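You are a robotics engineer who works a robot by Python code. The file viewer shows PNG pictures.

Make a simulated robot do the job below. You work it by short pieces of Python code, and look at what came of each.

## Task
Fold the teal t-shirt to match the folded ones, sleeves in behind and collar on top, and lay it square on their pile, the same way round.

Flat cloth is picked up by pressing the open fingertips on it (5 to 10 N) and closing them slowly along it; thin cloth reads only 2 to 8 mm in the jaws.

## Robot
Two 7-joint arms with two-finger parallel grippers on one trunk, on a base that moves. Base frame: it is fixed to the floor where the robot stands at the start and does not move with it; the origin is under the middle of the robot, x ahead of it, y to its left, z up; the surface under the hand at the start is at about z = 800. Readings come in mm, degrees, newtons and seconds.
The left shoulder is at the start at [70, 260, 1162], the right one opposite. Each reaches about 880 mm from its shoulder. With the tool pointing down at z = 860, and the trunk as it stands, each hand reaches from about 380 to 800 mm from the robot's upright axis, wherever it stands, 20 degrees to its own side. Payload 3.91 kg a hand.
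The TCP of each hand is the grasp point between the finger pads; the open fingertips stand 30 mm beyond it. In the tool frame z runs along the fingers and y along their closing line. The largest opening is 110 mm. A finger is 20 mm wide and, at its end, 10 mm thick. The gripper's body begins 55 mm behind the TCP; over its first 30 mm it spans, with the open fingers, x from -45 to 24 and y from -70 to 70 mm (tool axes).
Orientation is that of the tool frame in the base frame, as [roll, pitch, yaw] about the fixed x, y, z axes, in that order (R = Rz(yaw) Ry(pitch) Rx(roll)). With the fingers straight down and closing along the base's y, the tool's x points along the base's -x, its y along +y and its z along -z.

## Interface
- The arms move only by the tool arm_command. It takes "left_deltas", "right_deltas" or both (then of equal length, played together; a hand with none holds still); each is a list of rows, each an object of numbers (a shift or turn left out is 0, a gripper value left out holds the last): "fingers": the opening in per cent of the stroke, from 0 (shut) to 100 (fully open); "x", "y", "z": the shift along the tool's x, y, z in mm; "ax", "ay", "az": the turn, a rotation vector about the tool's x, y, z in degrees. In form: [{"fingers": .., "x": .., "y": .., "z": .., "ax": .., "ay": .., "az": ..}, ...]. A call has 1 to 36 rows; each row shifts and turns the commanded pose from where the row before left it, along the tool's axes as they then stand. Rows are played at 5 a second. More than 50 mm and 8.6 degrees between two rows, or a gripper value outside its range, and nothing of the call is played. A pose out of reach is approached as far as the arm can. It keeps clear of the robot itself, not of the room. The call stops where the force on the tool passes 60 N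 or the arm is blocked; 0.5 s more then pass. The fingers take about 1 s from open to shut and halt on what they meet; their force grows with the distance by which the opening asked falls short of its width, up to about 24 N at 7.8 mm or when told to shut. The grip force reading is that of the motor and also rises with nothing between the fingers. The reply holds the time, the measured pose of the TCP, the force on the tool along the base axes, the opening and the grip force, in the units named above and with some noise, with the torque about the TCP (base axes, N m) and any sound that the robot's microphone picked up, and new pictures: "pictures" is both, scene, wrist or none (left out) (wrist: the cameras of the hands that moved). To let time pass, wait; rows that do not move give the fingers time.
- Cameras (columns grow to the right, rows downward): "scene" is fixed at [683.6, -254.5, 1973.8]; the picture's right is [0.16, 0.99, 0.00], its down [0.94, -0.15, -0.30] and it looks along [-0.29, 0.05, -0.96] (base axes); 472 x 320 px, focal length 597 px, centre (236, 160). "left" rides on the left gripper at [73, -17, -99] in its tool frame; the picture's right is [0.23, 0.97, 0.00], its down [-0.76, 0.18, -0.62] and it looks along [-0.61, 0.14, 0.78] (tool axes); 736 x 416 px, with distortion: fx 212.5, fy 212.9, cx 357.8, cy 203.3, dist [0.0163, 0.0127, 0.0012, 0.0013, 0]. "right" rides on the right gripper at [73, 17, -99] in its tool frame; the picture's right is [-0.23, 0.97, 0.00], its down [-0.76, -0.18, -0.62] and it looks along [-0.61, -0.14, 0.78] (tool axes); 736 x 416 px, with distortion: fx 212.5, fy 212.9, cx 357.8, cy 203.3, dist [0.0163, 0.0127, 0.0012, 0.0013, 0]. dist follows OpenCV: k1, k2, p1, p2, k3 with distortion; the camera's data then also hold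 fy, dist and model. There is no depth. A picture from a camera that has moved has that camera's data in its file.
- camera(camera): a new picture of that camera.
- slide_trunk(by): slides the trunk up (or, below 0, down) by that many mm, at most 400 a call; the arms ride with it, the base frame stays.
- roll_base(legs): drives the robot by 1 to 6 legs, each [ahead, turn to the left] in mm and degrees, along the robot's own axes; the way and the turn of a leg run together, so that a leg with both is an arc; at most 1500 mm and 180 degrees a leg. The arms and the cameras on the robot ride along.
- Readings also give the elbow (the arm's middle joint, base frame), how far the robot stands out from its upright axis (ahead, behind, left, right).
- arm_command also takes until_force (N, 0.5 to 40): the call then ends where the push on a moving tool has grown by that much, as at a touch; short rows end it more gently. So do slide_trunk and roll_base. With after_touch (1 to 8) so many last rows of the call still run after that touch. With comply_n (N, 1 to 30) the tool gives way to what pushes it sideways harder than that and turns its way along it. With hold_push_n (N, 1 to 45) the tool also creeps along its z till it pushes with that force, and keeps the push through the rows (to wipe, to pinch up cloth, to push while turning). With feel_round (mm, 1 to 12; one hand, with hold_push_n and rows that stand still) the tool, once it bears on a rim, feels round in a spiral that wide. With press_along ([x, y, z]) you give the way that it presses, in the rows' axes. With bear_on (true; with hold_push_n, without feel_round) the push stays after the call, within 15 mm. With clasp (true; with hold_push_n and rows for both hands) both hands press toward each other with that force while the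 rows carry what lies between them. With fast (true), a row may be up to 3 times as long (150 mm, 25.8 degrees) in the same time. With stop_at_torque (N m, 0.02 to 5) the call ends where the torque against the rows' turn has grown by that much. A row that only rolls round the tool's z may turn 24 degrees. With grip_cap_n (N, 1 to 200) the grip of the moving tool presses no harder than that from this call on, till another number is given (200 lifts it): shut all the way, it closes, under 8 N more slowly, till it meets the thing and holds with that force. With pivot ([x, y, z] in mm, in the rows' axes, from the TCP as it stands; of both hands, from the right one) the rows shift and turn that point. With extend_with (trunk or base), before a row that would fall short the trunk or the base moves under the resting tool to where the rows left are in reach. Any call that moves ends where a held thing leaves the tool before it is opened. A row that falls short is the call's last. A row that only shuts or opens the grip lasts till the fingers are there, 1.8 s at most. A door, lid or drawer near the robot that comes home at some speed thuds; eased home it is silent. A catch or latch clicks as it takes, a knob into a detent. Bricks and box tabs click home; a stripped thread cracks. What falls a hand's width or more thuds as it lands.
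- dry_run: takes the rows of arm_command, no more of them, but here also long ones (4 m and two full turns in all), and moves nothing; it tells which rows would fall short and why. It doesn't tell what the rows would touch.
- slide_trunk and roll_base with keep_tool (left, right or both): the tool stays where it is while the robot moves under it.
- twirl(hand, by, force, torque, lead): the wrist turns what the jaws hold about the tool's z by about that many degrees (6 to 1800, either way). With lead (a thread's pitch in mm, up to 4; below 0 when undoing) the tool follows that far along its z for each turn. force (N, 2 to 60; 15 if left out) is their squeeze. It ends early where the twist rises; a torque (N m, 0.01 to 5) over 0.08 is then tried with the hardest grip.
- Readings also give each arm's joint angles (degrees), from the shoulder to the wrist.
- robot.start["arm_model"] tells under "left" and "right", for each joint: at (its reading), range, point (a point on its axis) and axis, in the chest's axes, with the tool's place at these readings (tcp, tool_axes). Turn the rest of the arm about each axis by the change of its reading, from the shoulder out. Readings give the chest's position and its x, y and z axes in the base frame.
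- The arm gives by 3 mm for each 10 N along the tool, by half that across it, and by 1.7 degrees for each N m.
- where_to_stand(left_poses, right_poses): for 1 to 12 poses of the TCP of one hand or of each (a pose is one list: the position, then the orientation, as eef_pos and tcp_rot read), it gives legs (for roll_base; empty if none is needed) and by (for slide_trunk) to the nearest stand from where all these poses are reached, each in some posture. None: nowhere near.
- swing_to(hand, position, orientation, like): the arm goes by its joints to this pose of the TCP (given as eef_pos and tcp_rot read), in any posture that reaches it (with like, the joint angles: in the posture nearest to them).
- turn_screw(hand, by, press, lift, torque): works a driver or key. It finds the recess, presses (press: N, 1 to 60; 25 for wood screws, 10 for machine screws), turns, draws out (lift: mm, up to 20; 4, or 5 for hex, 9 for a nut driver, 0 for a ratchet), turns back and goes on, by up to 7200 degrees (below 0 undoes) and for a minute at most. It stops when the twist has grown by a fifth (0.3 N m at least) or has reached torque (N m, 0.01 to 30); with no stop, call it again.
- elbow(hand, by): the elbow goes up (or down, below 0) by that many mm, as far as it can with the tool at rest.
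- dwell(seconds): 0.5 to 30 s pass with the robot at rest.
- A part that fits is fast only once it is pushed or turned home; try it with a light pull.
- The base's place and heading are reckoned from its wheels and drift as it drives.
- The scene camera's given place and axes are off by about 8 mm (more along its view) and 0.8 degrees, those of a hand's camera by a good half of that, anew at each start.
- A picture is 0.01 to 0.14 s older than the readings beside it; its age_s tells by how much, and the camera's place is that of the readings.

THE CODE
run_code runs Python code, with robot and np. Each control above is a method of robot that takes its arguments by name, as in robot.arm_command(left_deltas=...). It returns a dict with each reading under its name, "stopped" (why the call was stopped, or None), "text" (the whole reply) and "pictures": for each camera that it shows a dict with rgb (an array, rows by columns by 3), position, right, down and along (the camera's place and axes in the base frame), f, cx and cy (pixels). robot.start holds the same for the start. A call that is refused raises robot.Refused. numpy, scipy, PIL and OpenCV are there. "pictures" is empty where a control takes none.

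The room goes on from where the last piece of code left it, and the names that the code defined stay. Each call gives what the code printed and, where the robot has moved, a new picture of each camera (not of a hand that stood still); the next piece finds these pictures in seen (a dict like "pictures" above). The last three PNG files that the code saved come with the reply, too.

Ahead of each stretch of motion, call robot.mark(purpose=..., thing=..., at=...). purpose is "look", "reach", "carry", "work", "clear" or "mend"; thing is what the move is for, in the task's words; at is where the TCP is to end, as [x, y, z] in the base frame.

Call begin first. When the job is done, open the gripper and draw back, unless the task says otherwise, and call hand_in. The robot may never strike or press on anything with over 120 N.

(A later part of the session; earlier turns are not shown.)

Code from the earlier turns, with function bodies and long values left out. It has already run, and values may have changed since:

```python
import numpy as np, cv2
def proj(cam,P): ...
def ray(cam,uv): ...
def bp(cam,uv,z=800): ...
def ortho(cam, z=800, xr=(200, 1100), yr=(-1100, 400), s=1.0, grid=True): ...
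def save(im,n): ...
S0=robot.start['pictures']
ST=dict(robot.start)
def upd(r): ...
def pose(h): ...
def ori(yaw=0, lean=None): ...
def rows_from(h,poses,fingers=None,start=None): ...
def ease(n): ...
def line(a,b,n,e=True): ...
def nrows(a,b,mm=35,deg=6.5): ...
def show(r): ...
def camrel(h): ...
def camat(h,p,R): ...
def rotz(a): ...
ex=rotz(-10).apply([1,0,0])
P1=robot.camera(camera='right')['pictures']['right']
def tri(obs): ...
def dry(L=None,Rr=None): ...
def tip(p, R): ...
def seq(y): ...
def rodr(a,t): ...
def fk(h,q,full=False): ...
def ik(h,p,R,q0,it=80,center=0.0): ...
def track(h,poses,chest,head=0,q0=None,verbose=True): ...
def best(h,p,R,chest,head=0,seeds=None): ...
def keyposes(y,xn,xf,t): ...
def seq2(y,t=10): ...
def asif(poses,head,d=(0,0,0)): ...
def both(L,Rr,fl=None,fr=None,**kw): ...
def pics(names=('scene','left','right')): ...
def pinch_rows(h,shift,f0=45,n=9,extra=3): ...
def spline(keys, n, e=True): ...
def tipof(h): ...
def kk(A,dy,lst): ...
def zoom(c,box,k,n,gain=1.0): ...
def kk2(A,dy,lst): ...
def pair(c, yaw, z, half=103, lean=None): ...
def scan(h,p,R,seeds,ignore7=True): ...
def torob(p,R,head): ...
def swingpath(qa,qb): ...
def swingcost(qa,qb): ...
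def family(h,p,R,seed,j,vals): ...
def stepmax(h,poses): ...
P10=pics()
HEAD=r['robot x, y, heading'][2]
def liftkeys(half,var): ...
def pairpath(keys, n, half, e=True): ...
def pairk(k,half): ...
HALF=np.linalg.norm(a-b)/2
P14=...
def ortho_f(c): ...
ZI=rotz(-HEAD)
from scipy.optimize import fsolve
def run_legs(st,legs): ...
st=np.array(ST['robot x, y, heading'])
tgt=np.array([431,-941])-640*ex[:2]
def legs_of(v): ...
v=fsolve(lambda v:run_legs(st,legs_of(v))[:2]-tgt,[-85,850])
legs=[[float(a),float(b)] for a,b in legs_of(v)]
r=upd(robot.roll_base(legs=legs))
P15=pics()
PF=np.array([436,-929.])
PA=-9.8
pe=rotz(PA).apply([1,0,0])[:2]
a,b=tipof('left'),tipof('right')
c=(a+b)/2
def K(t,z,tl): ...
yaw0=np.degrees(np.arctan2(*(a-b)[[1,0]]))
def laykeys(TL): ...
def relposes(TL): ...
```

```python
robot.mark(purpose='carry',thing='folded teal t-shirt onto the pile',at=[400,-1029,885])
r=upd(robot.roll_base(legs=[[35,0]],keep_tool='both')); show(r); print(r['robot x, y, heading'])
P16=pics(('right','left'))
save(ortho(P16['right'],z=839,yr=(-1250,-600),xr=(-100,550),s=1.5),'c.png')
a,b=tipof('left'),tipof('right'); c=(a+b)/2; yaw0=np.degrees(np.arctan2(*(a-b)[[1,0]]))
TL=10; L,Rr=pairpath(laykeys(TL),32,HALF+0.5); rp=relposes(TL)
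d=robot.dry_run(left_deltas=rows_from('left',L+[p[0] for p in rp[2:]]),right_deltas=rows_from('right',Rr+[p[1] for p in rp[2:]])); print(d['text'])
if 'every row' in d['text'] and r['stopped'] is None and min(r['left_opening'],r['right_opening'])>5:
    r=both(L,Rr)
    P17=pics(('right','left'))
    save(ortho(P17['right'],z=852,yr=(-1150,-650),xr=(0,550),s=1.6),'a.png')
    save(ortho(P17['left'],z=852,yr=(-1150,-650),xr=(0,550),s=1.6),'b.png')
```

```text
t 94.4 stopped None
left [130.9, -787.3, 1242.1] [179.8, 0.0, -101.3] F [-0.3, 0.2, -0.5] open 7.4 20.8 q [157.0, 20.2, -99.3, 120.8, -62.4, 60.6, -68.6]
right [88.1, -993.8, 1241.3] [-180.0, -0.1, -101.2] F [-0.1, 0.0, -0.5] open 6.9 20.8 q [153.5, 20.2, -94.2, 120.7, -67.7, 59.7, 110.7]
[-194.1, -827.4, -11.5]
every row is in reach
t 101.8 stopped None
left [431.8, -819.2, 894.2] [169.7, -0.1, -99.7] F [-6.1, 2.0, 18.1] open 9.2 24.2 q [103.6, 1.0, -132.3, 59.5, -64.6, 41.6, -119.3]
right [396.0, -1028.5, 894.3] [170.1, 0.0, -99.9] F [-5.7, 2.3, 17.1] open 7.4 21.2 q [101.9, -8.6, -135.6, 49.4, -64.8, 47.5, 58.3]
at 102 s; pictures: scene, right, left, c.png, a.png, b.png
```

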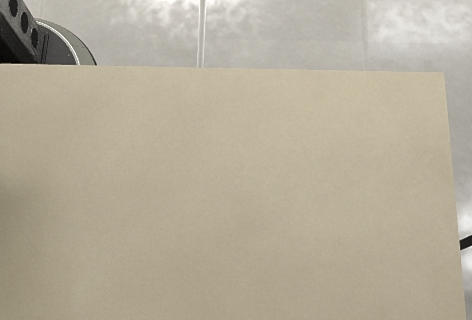

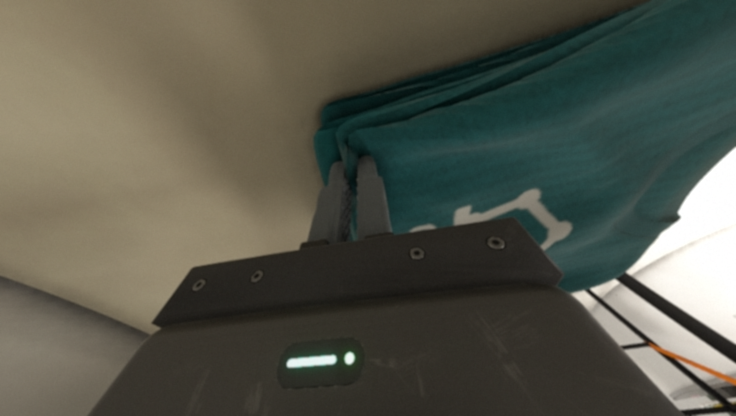

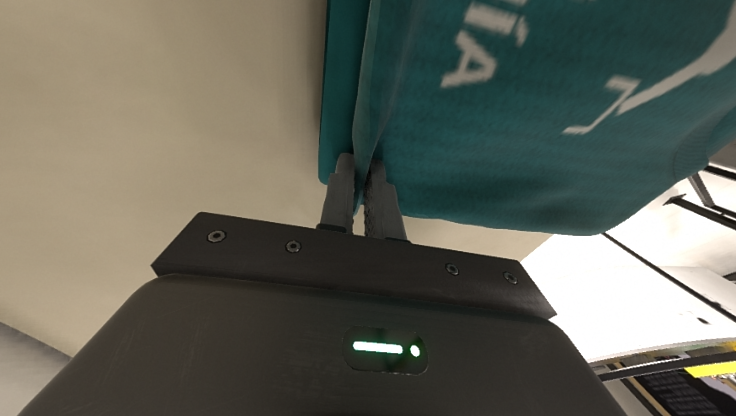

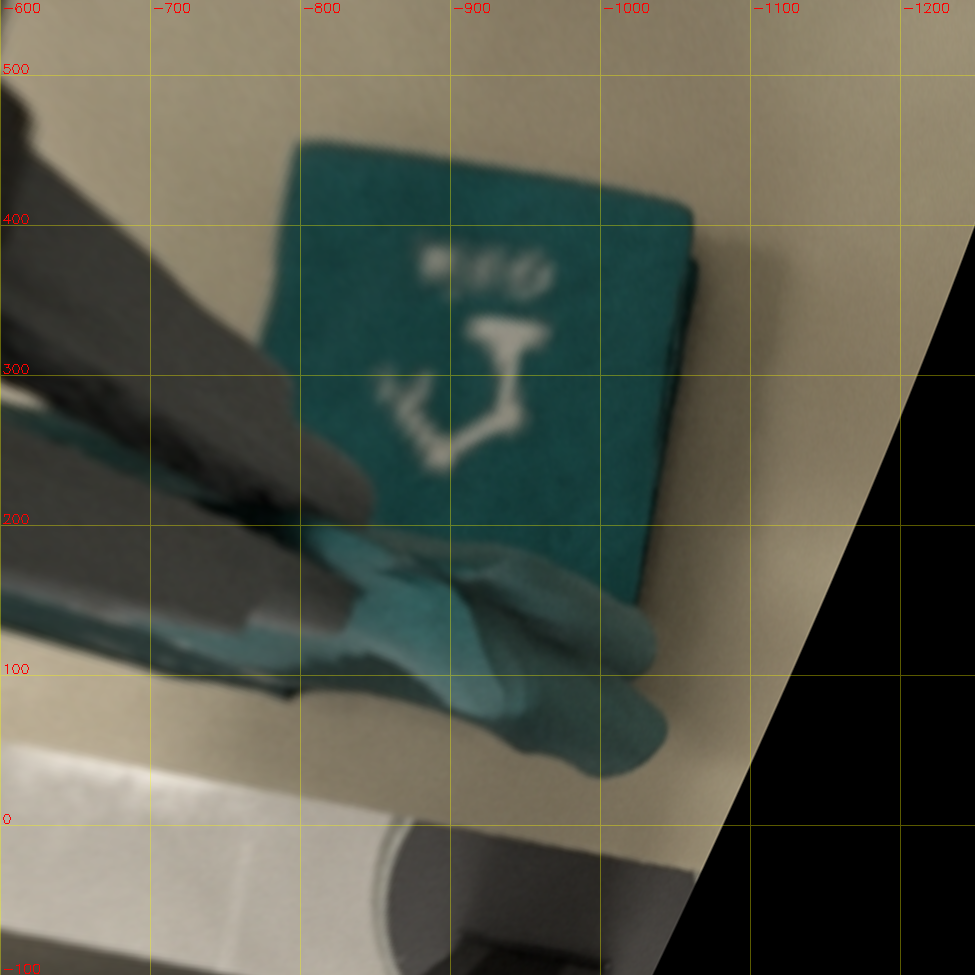

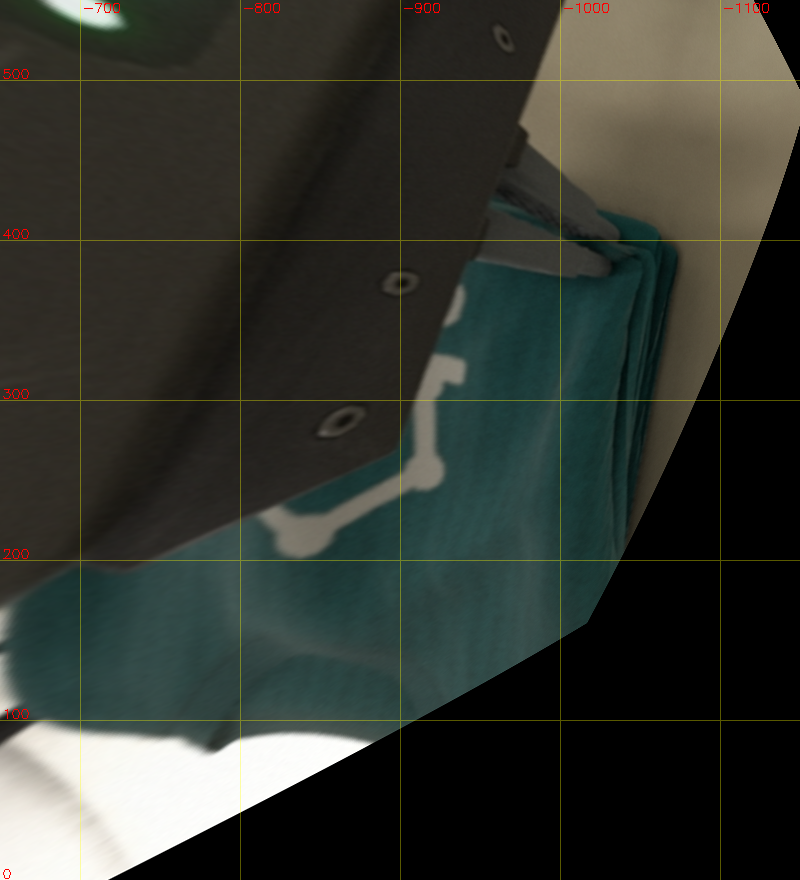

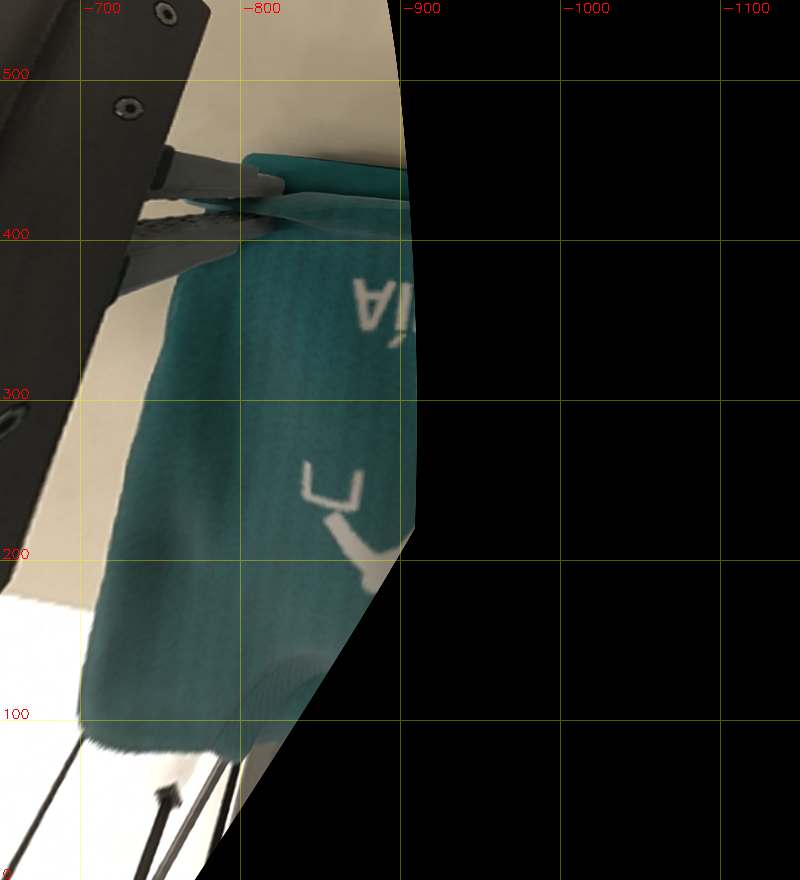

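```python
pn=rotz(PA).apply([0,1,0])[:2]
rp=[pairk(K(t,z,tl),HALF) for t,z,tl in[(-24,862,10),(-23,868,10),(-20,870,10),(-15,872,10),(-9,876,10),(-3,886,10),(0,908,8)]]
f=[0,0,14,24,32,38,44]
PC=PF-180*pe
gl=tip((*(PC+190*pn),1080),ori(90+PA)); gr=tip((*(PC-130*pn),1110),ori(90+PA))
mid=pairk(K(-25,950,4),HALF+5)
L2=[p[0] for p in rp]+spline([rp[-1][0],mid[0],gl],11); R2=[p[1] for p in rp]+spline([rp[-1][1],mid[1],gr],11)
f+=list(np.minimum(100,44+9*np.arange(1,12)))
rl=rows_from('left',L2,f,start=L[-1]); rr=rows_from('right',R2,f,start=Rr[-1])
print(max(np.linalg.norm([q['x'],q['y'],q['z']]) for q in rl+rr))
d=robot.dry_run(left_deltas=rl,right_deltas=rr); print(d['text'])
if 'every row' in d['text']:
    robot.mark(purpose='clear',thing='folded teal t-shirt on the pile',at=gr[0].tolist())
    r=upd(robot.arm_command(left_deltas=rl,right_deltas=rr)); show(r)
    P18=pics(('right','left'))
    save(ortho(P18['right'],z=868,yr=(-1150,-650),xr=(0,550),s=1.6),'a.png')
    zoom(P18['right'],(200,0,540,260),3.5,'b.png',1.2)
```

```text
31.225073725074125
every row is in reach
t 106.7 stopped None
left [290.9, -710.5, 1110.1] [-179.9, 0.0, -99.9] F [-0.5, 0.0, -0.1] open 108.1 0.1 q [136.9, 29.4, -114.8, 116.8, -71.9, 35.7, -94.2]
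right [236.3, -1026.0, 1139.4] [179.9, 0.1, -99.8] F [-0.4, -0.1, 0.5] open 107.9 0.1 q [136.5, 14.6, -109.7, 105.8, -70.5, 41.3, 88.9]
at 107 s; pictures: scene, right, left, a.png, b.png
```

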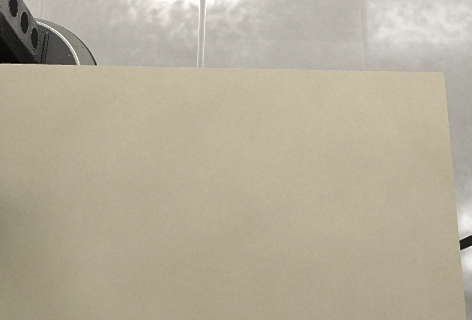

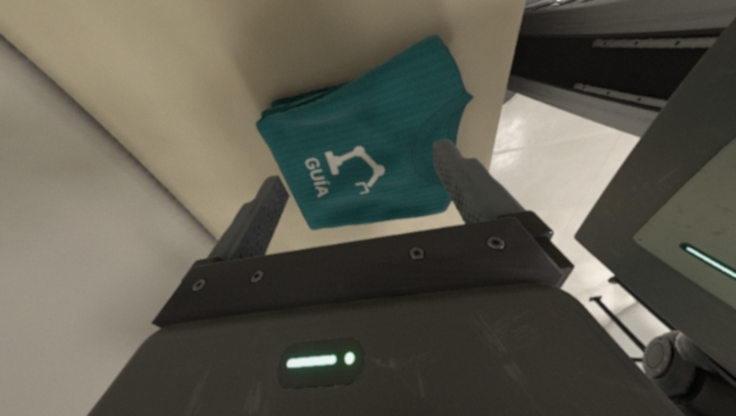

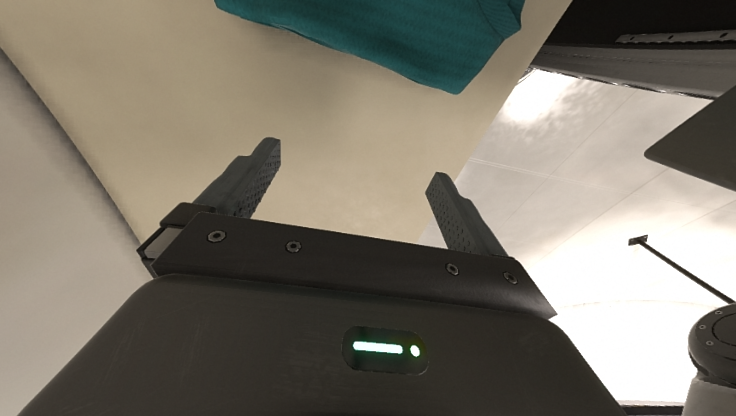

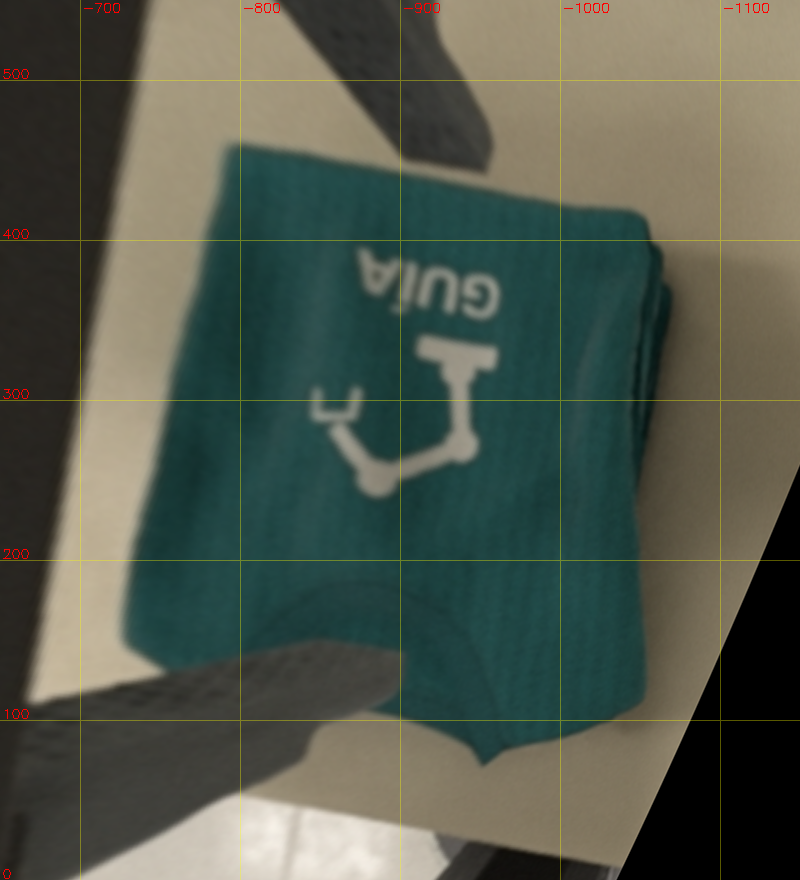

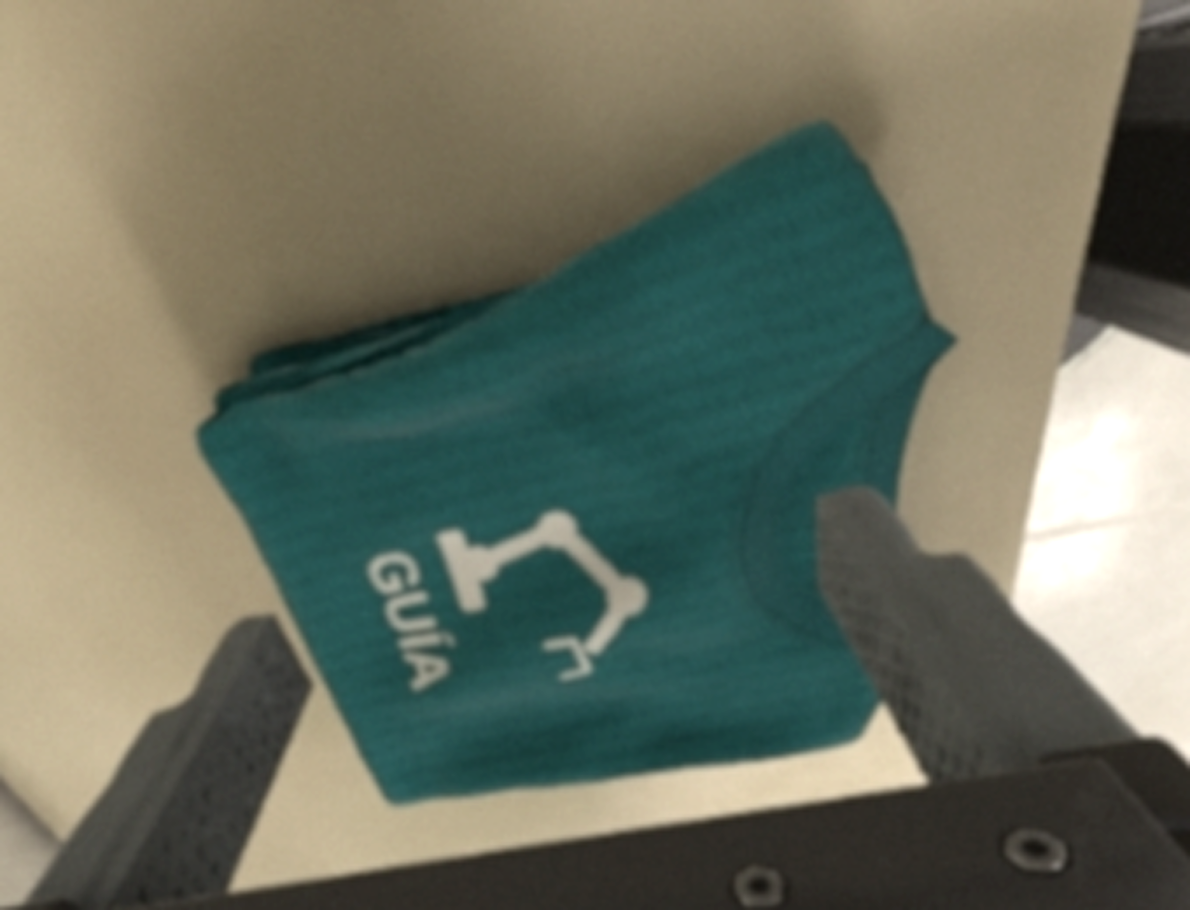

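```python
# pile outline: from the first look, moved into the present frame by the far corners
def outline(c,z,box):
    im=c['rgb'].astype(int); m=((im[...,1]-im[...,0]>18)&(im[...,2]-im[...,0]>15)).astype(np.uint8)
    u0,v0,u1,v1=box; mm=np.zeros_like(m); mm[v0:v1,u0:u1]=m[v0:v1,u0:u1]
    cs,_=cv2.findContours(mm,cv2.RETR_EXTERNAL,cv2.CHAIN_APPROX_NONE); k=max(cs,key=cv2.contourArea)[:,0]
    return np.array([bp(c,tuple(p),z) for p in k])
O=outline(P1,846,(240,10,430,235))
fl_old=bp(P1,(394,224.7),846); fr_old=bp(P1,(180+390/3.5,728/3.5),846); print(fl_old,fr_old)
fl_new=bp(P16['right'],tuple(proj(P16['right'],[458,-797,839])),846); fr_new=bp(P16['right'],tuple(proj(P16['right'],[413,-1061,839])),846); print(fl_new,fr_new)
sh=((fl_new+fr_new)-(fl_old+fr_old))/2; print(sh); O=O+sh
def over(c,z,n,pts=O):
    im=ortho(c,z=z,yr=(-1150,-650),xr=(0,550),s=1.7)
    for p in pts: cv2.circle(im,(int((-650-p[1])*1.7),int((550-p[0])*1.7)),1,(255,0,0),-1)
    save(np.clip(im*1.15,0,255).astype(np.uint8),n)
over(P18['right'],872,'a.png'); over(P18['left'],872,'b.png')
zoom(P18['left'],(200,0,560,130),3.5,'c.png',1.5)
print('left shoulder',tri([(P18['right'],(200+862/3.5,738/3.5)),(P18['left'],(457,94))]))
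print('left fold corner',tri([(P18['right'],(200+393/3.5,803/3.5)),(P18['left'],(216,5))]))
```

```text
[ 449.5718025 -805.0060388  846.       ] [  403.08003558 -1066.79622799   846.        ]
[ 452.41671473 -800.67337171  846.        ] [  408.03933667 -1061.01814825   846.        ]
[3.90210667 5.05537342 0.        ]
left shoulder (array([ 145.9, -723.6,  864.9]), [array([-0.8, -0.2]), array([1.1, 0.5])])
left fold corner (array([ 455.8, -797.1,  874.6]), [array([-1. ,  0.4]), array([2.8, 1. ])])
at 107 s; pictures: a.png, b.png, c.png
```

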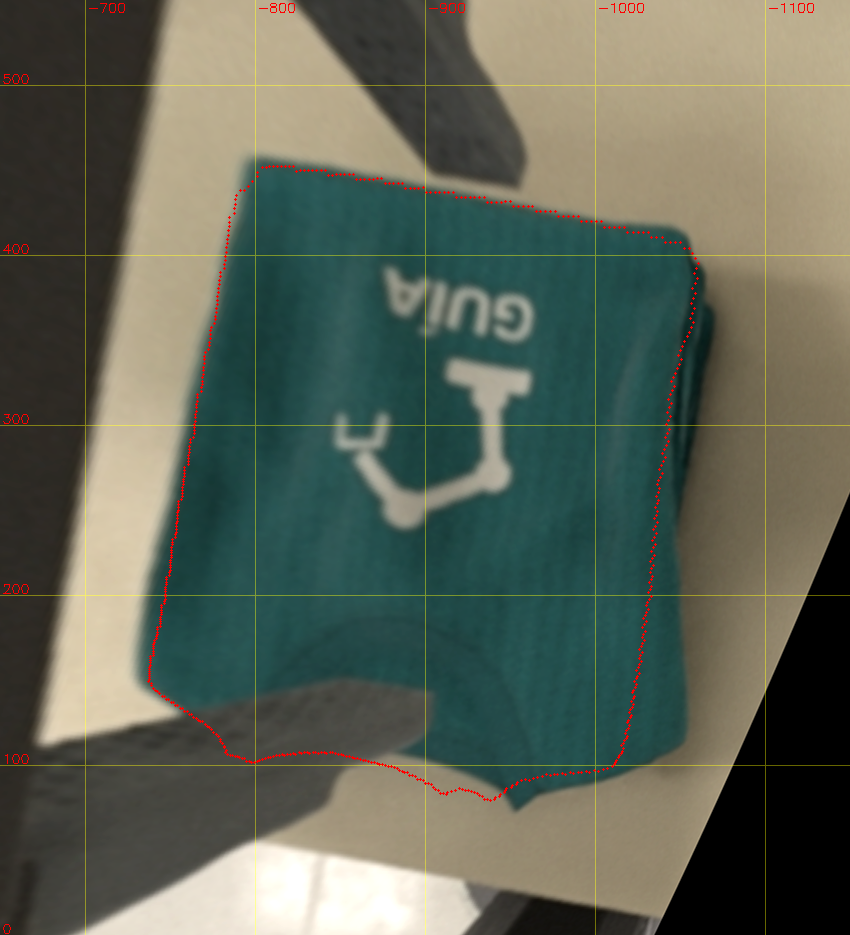

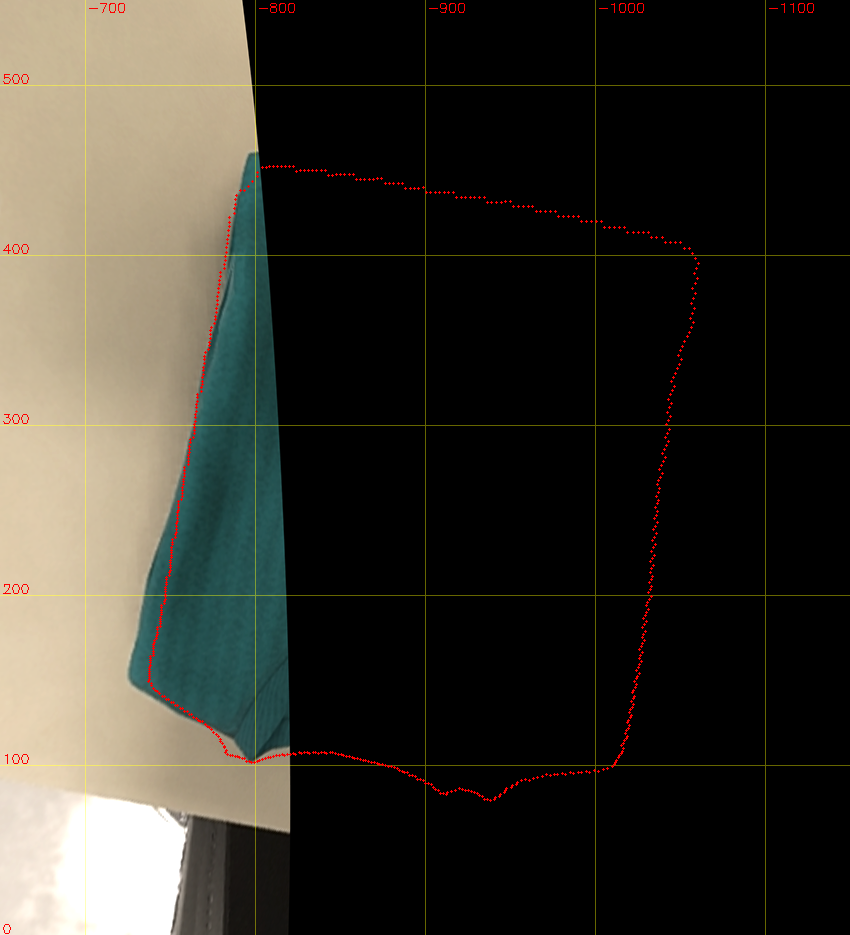

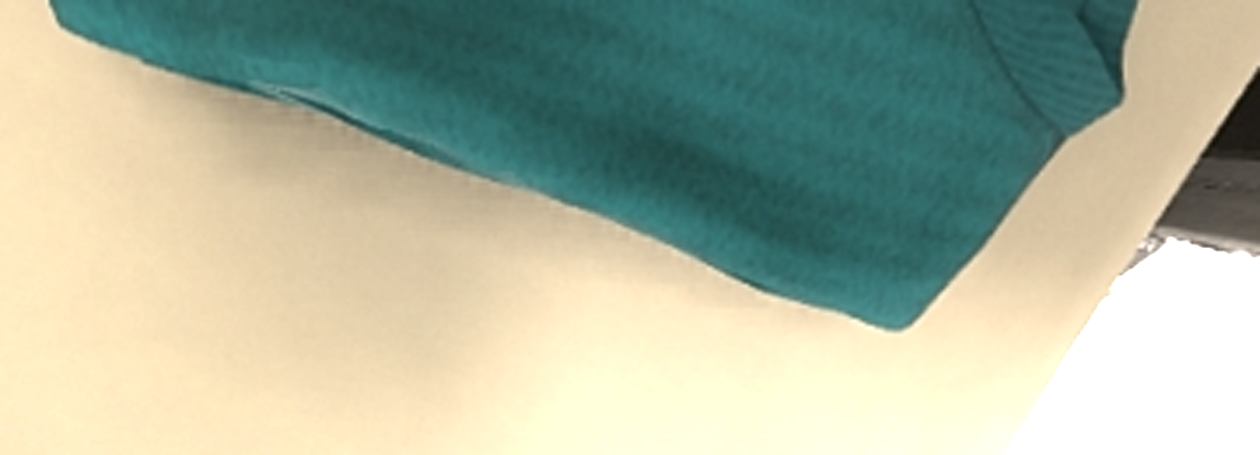

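```python
chest=np.array(ST['chest position']); HEAD=ST['robot x, y, heading'][2]
def PV(t,v,z): p=PF+t*pe-v*pn; return np.array([p[0],p[1],z])
def tv(p): d=np.array(p)[:2]-PF; return np.array([d@pe,-d@pn,p[2]]).round(1)
def oriT(yaw,tilt):
    # closing line about across the pile; the wrist leans to the pile's right by tilt
    ax=rotz(yaw if abs(yaw)<90 else yaw-180).apply([1,0,0]); return ori(yaw,ax*tilt)
print(oriT(5,20).apply([0,0,1]))
for yaw in(0,5,185):
    for tl in(10,20,30):
        p,R=tip(PV(-298,150,860),oriT(yaw,tl))
        s=[101,11,-120,111,-60,1,150 if yaw<90 else -10]
        q,e,m=ik('right',*torob(p,R,HEAD),s,it=80,center=0.4); print(yaw,tl,q.round(),round(e,1),round(m))
for p,R in[tip(PV(-345,205,930),ori(35,rotz(35).apply([0,-1,0])*15)),tip(PV(-335,215,920),ori(40,rotz(40).apply([0,-1,0])*20))]:
    c_=camat('right',p,R); print(tv(c_['position']),proj(c_,[PV(-300,176,855),PV(-330,90,865),PV(-150,145,860),PV(-317,139,810)]).round().tolist())
    dry(None,[(p,R),tip(PV(-298,160,900),oriT(5,20)),tip(PV(-298,160,850),oriT(5,20)),tip(PV(-305,128,860),oriT(5,20))])
```

```text
[-0.02980902  0.34071865 -0.93969262]
0 10 [ 121.   17. -147.  138.  -21.   -7.  172.] 31.7 0
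0 20 [ 120.   22. -147.  139.  -18.   -8.  172.] 7.2 0
0 30 [ 104.   41. -123.  138.  -36.   -4.  166.] 0.0 6
5 10 [ 123.   13. -147.  138.  -21.   -6.  172.] 20.4 0
5 20 [ 112.   29. -130.  138.  -37.   -5.  172.] 0.1 0
5 30 [ 103.   41. -122.  136.  -37.   -0.  162.] 0.0 8
185 10 [ 109.   22. -121.  139.  -51.   -6.    4.] 0.0 5
185 20 [ 105.   33. -119.  138.  -47.   -4.   -7.] 0.0 6
185 30 [ 100.   42. -116.  136.  -42.   -0.  -18.] 0.0 8
[-430.5  266.2 1035. ] [[355.0, 158.0], [432.0, 175.0], [323.0, 230.0], [385.0, 136.0]]
right hand would fall short: row 1, 2, 4 (row 1: joint 4 at its end (1 is at the shoulder); short by 103.0 mm and 19.0 degrees; the last pose is in reach with the trunk moved by 50.0 mm; with extend_with the robot looks for a place from which the rows are in reach)
[-420.5  290.1 1015.6] [[362.0, 156.0], [437.0, 176.0], [319.0, 223.0], [392.0, 132.0]]
right hand would fall short: row 1, 2, 4 (row 1: joint 4 at its end (1 is at the shoulder); short by 109.0 mm and 18.0 degrees; the last pose is in reach with the trunk moved by 50.0 mm; with extend_with the robot looks for a place from which the rows are in reach)
at 107 s; pictures: scene
```

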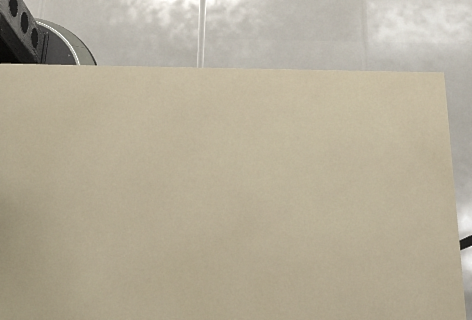

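```python
look=tip(PV(-335,215,920),ori(40,rotz(40).apply([0,-1,0])*20))
look2=tip(PV(-310,215,915),ori(45,rotz(-10).apply([1,0,0])*22))
for lk in(look,look2):
    c_=camat('right',*lk); print(tv(c_['position']),proj(c_,[PV(-300,176,855),PV(-330,90,865),PV(-150,145,860),PV(-317,139,810)]).round().tolist())
for dz in(100,160):
  for lk in(look,look2):
    ps=[lk,tip(PV(-298,160,900),oriT(5,22)),tip(PV(-298,160,850),oriT(5,22)),tip(PV(-305,128,860),oriT(5,22)),tip(PV(-305,150,930),oriT(5,22))]
    print(dz); dry(None,[(p-[0,0,dz],R) for p,R in ps])
    o,q=track('right',ps,chest+[0,0,dz],HEAD,verbose=False); print(o.round().T.tolist(),q.round())
```

```text
[-420.5  290.1 1015.6] [[362.0, 156.0], [437.0, 176.0], [319.0, 223.0], [392.0, 132.0]]
[-366.   309.5 1015.1] [[362.0, 151.0], [431.0, 169.0], [306.0, 236.0], [382.0, 130.0]]
100
right hand would fall short: row 1, 2 (row 1: joint 4 at its end (1 is at the shoulder); short by 145.0 mm and 19.0 degrees; another posture of the arm reaches the last pose; with extend_with the robot looks for a place from which the rows are in reach)
[[40.0, 0.0, 0.0, 0.0, 0.0], [0.0, 10.0, 16.0, 10.0, 4.0]] [  99.   34. -120.  137.  -45.   -8.  168.]
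100
every row is in reach
[[0.0, 0.0, 0.0, 0.0, 0.0], [3.0, 10.0, 16.0, 10.0, 4.0]] [  99.   34. -119.  137.  -46.   -8.  168.]
160
right hand would fall short: row 1, 2 (row 1: joint 3, 4 at its end (1 is at the shoulder); short by 150.0 mm and 17.0 degrees; another posture of the arm reaches the last pose; with extend_with the robot looks for a place from which the rows are in reach)
[[8.0, 0.0, 0.0, 0.0, 0.0], [0.0, 17.0, 24.0, 20.0, 12.0]] [  84.   36. -113.  131.  -51.  -14.  160.]
160
every row is in reach
[[0.0, 0.0, 0.0, 0.0, 0.0], [10.0, 18.0, 24.0, 20.0, 12.0]] [  81.   37. -109.  131.  -54.  -14.  160.]
at 107 s; pictures: scene
```

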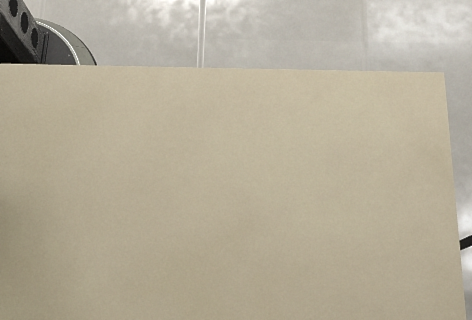

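```python
robot.mark(purpose='mend',thing='teal t-shirt, flared right shoulder fold',at=look2[0].tolist())
r=upd(robot.slide_trunk(by=140,keep_tool='right')); show(r)
a=pose('right'); n=nrows(a,look2,28,5.5); Rr=line(a,look2,n); f=list(np.linspace(100,62,n+1)[1:])
d=robot.dry_run(right_deltas=rows_from('right',Rr,f)); print(d['text'],stepmax('right',Rr))
if 'every row' in d['text']:
    r=upd(robot.arm_command(right_deltas=rows_from('right',Rr,f))); show(r)
    P19=pics(('right','left'))
    zoom(P19['right'],(240,60,540,260),4,'a.png',1.6)
    over(P19['left'],872,'b.png')
```

```text
t 109.4 stopped None
left [291.2, -710.8, 1249.8] [-179.9, 0.0, -99.9] F [-0.1, 0.1, 0.0] open 108.1 0.1 q [136.9, 29.3, -114.9, 116.8, -71.7, 35.7, -94.2]
right [236.4, -1025.9, 1138.8] [179.9, 0.1, -99.8] F [-0.3, -0.1, 0.3] open 107.9 0.1 q [121.6, 14.3, -114.1, 114.4, -63.1, 21.6, 97.1]
every row is in reach (np.float64(31.5), np.float64(5.1))
t 111.8 stopped None
left [291.1, -711.0, 1250.4] [-179.9, 0.0, -99.9] F [0.0, -0.1, 0.0] open 108.1 0.1 q [136.9, 29.3, -114.9, 116.8, -71.7, 35.7, -94.2]
right [91.7, -1099.9, 943.9] [167.0, 17.8, -136.8] F [0.0, 0.3, -0.4] open 67.9 0.0 q [89.3, 48.1, -121.9, 136.6, -43.8, -18.6, 108.8]
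at 112 s; pictures: scene, right, left, a.png, b.png
```

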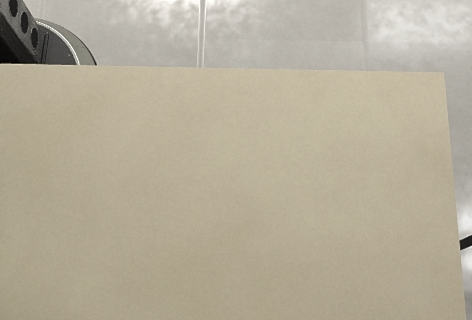

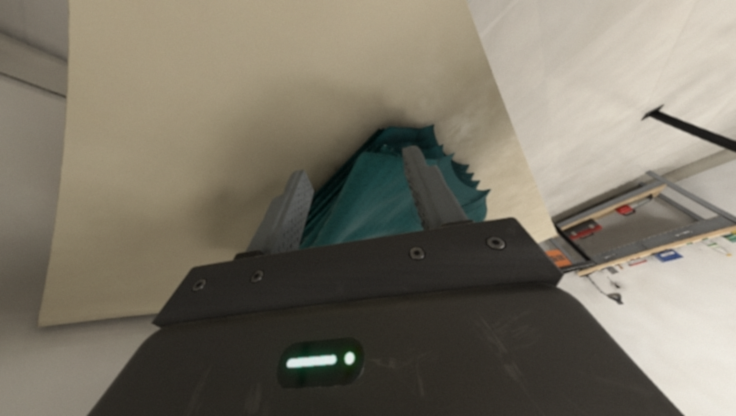

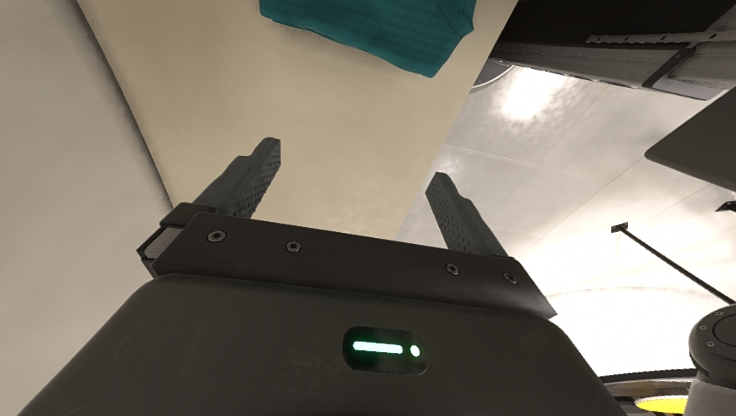

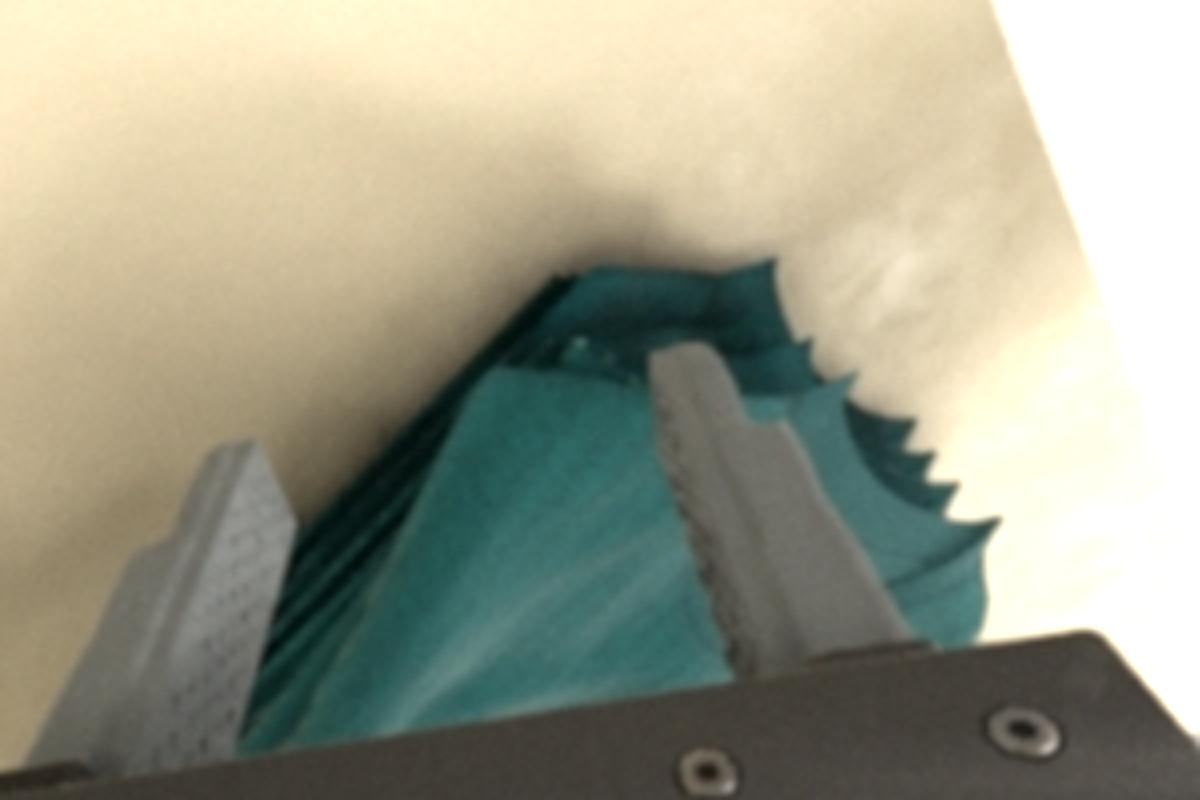

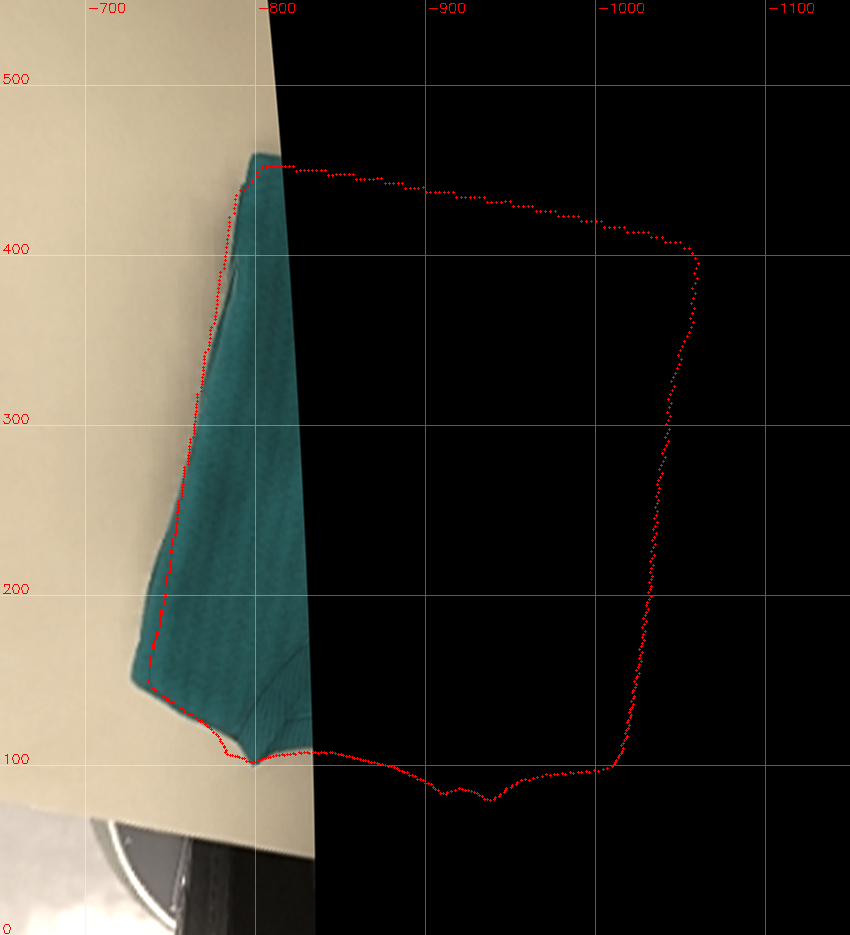

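```python
def avg(name,k=6):
    cs=[robot.camera(camera=name)['pictures'][name] for _ in range(k)]
    c=dict(cs[0]); c['f32']=np.mean([x['rgb'].astype(float) for x in cs],0); c['rgb']=c['f32'].round().astype(np.uint8); return c
def enh(c,box,k,n,g=0.6,top=130):
    u0,v0,u1,v1=box; im=c['f32'][v0:v1,u0:u1]; im=im+1.0*(im-cv2.GaussianBlur(im,(0,0),1.5))
    im=cv2.resize(im,None,fx=k,fy=k,interpolation=cv2.INTER_CUBIC); save((255*np.clip(im/top,0,1)**g).astype(np.uint8),n)
A19=avg('right'); enh(A19,(290,110,500,255),6,'a.png')
for nm,obs in[('corner',[(A19,(361.5,151.5)),(P18['right'],(435.3,34.3))]),('neck R',[(A19,(453.8,152.6)),(P18['right'],(472.7,96.7))]),('neck L',[(A19,(489.5,189.2)),(P18['left'],(520.2,28.3))])]:
    p,e=tri(obs); print(nm,tv(p),e)
for uv in[(433.5,124.5),(442.5,144.5)]: print([tv(bp(A19,uv,z)) for z in(803,820,835,845,855)])
print('camera',tv(A19['position']))
```

```text
corner [-300.2  175.7  855.4] [array([ 1.1, -0.1]), array([-0.7, -0.5])]
neck R [-358.9   81.4  860.3] [array([-0.6,  0.1]), array([0.4, 0.1])]
neck L [-360.   -71.3  857. ] [array([-0.1,  0. ]), array([0.2, 0.1])]
[array([-362.1,   77.2,  803. ]), array([-362.4,   95.8,  820. ]), array([-362.7,  112.2,  835. ]), array([-362.8,  123.2,  845. ]), array([-363. ,  134.1,  855. ])]
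[array([-353.3,   31.5,  803. ]), array([-354.4,   53.7,  820. ]), array([-355.2,   73.3,  835. ]), array([-355.8,   86.4,  845. ]), array([-356.4,   99.5,  855. ])]
camera [-366.   310.5 1016.4]
at 112 s; pictures: a.png
```

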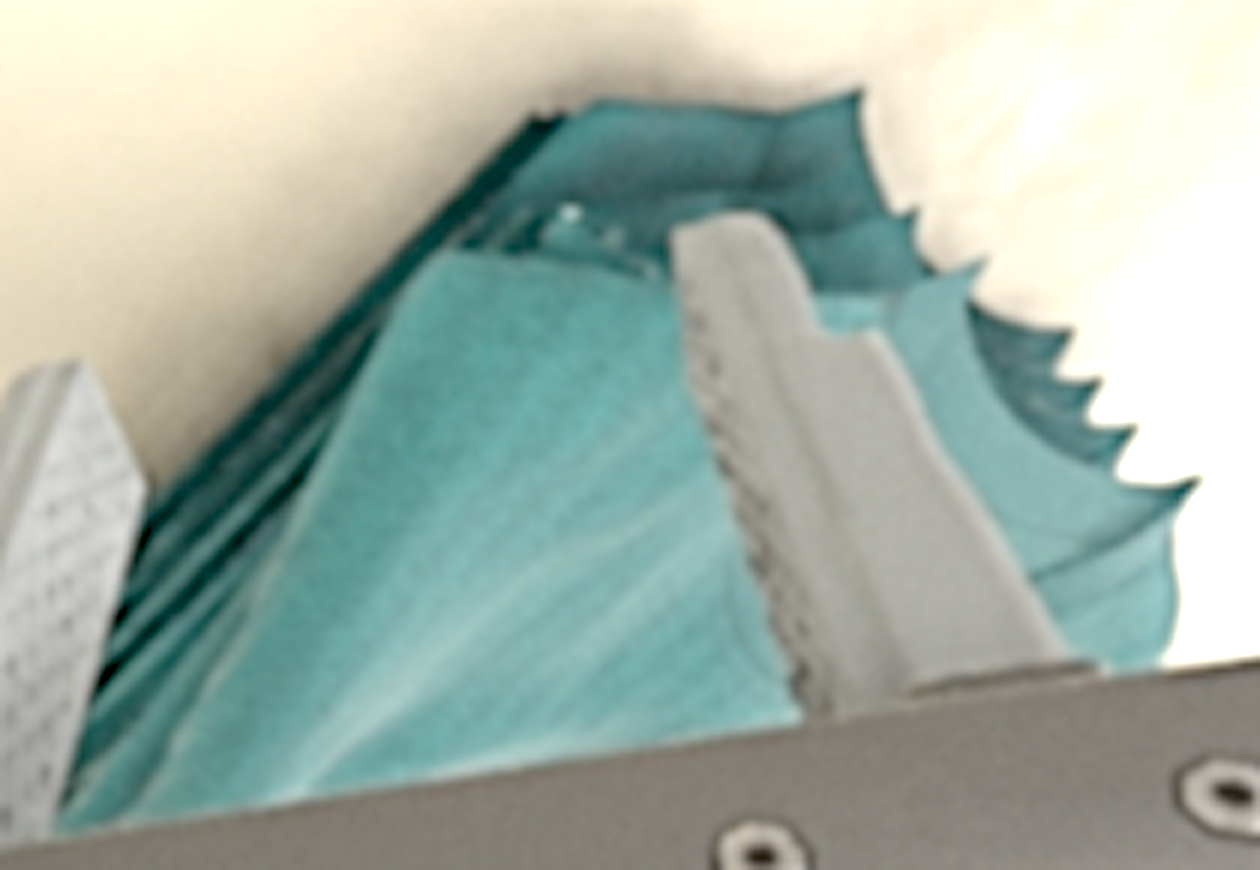

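```python
im=P18['right']['rgb'].astype(int); mask18=cv2.GaussianBlur((im[...,1]-im[...,0]).astype(np.float32),(0,0),0.7)
def firsthit(uv):
    for z in np.arange(900,800,-0.5):
        p=bp(A19,uv,z); q=proj(P18['right'],p)
        if cv2.getRectSubPix(mask18,(1,1),(float(q[0]),float(q[1])))[0,0]>12: return tv(p)
def lasthit(uv):
    out=None
    for z in np.arange(900,830,-0.5):
        p=bp(A19,uv,z); q=proj(P18['right'],p)
        if cv2.getRectSubPix(mask18,(1,1),(float(q[0]),float(q[1])))[0,0]>12: out=tv(p)
    return out
for px in[(445,252),(510,253),(570,262),(630,275),(668,287),(830,297),(885,295)]:
    uv=(290+px[0]/6-.5,110+px[1]/6-.5); print('seam',uv,firsthit(uv))
for px in[(410,280),(360,380),(310,480),(255,590),(200,700)]:
    uv=(290+px[0]/6-.5,110+px[1]/6-.5); print('side',np.round(uv),firsthit(uv))
uv=(290+572/6-.5,110+212/6-.5); print('bright spot',[tv(bp(A19,uv,z)) for z in(830,840,850,860)])
```

```text
seam (363.6666666666667, 151.5) [-300.5  174.2  855. ]
seam (374.5, 151.66666666666666) [-307.8  166.9  858.5]
seam (384.5, 153.16666666666666) [-313.3  158.6  861.5]
seam (394.5, 155.33333333333334) [-318.4  149.5  864.5]
seam (400.8333333333333, 157.33333333333334) [-321.4  144.   867.5]
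seam (427.83333333333337, 159.0) [-336.7  110.6  866. ]
seam (437.0, 158.66666666666666) [-342.9   96.8  863.5]
side [358. 156.] [-292.7  175.   854.5]
side [350. 173.] [-274.5  172.7  861. ]
side [341. 190.] [-253.8  168.5  866. ]
side [332. 208.] [-227.9  162.5  871. ]
side [323. 226.] [-201.2  157.8  878.5]
bright spot [array([-311.1,  137.2,  830. ]), array([-314. ,  146.5,  840. ]), array([-317. ,  155.8,  850. ]), array([-319.9,  165.1,  860. ])]
at 112 s; pictures: none, as the robot has not moved
```

```python
Rw=ori(90+PA)
g1=tip(PV(-274,128,925),Rw); g2=tip(PV(-272,122,882),Rw)
a=pose('right'); Rr=spline([a,g1,g2],10); f=list(np.maximum(0,np.linspace(62,-8,11)[1:]))
print(stepmax('right',Rr))
ext=[tip(PV(-272,122,855),Rw),tip(PV(-274,88,855),Rw),tip(PV(-270,92,930),Rw),tip(PV(-200,130,1110),Rw)]
d=robot.dry_run(right_deltas=rows_from('right',Rr+ext)); print(d['text'])
if 'every row' in d['text']:
    robot.mark(purpose='mend',thing='teal t-shirt, draw the flared right shoulder in',at=tip(PV(-274,90,865),Rw)[0].tolist())
    r=upd(robot.arm_command(right_deltas=rows_from('right',Rr,f))); show(r)
    r=upd(robot.arm_command(right_deltas=[{'z':4}]*8,until_force=2.0)); show(r)
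    print(tv(tipof('right')))
    A20=avg('right',3); enh(A20,(200,20,560,250),3.5,'a.png',0.7,170)
```

```text
(np.float64(21.3), np.float64(7.9))
every row is in reach
t 114.2 stopped None
left [291.5, -711.1, 1250.0] [-179.9, 0.0, -99.9] F [-0.4, -0.4, 0.0] open 108.1 0.2 q [136.4, 29.4, -115.0, 117.2, -71.4, 35.0, -93.8]
right [148.3, -1003.3, 911.9] [-180.0, 0.1, -100.1] F [0.2, 0.0, 0.4] open 0.0 16.9 q [91.6, 7.7, -124.2, 120.4, -59.0, -15.0, 106.7]
t 115.8 stopped stopped in row 5 (right hand): the force on the tool changed by as much as was asked; the commanded pose now lies on the row's line, as far along as the tool got
left [291.1, -710.9, 1250.2] [-179.9, 0.0, -99.9] F [-0.6, 0.1, -0.3] open 108.1 0.1 q [136.4, 29.4, -115.0, 117.2, -71.4, 35.0, -93.8]
right [148.2, -1003.1, 898.3] [-180.0, 0.1, -100.1] F [-0.5, -0.5, 3.0] open 0.0 17.2 q [89.7, 7.6, -124.8, 118.7, -58.6, -16.3, 105.3]
[-271.   122.   868.3]
at 116 s; pictures: scene, right, a.png
```

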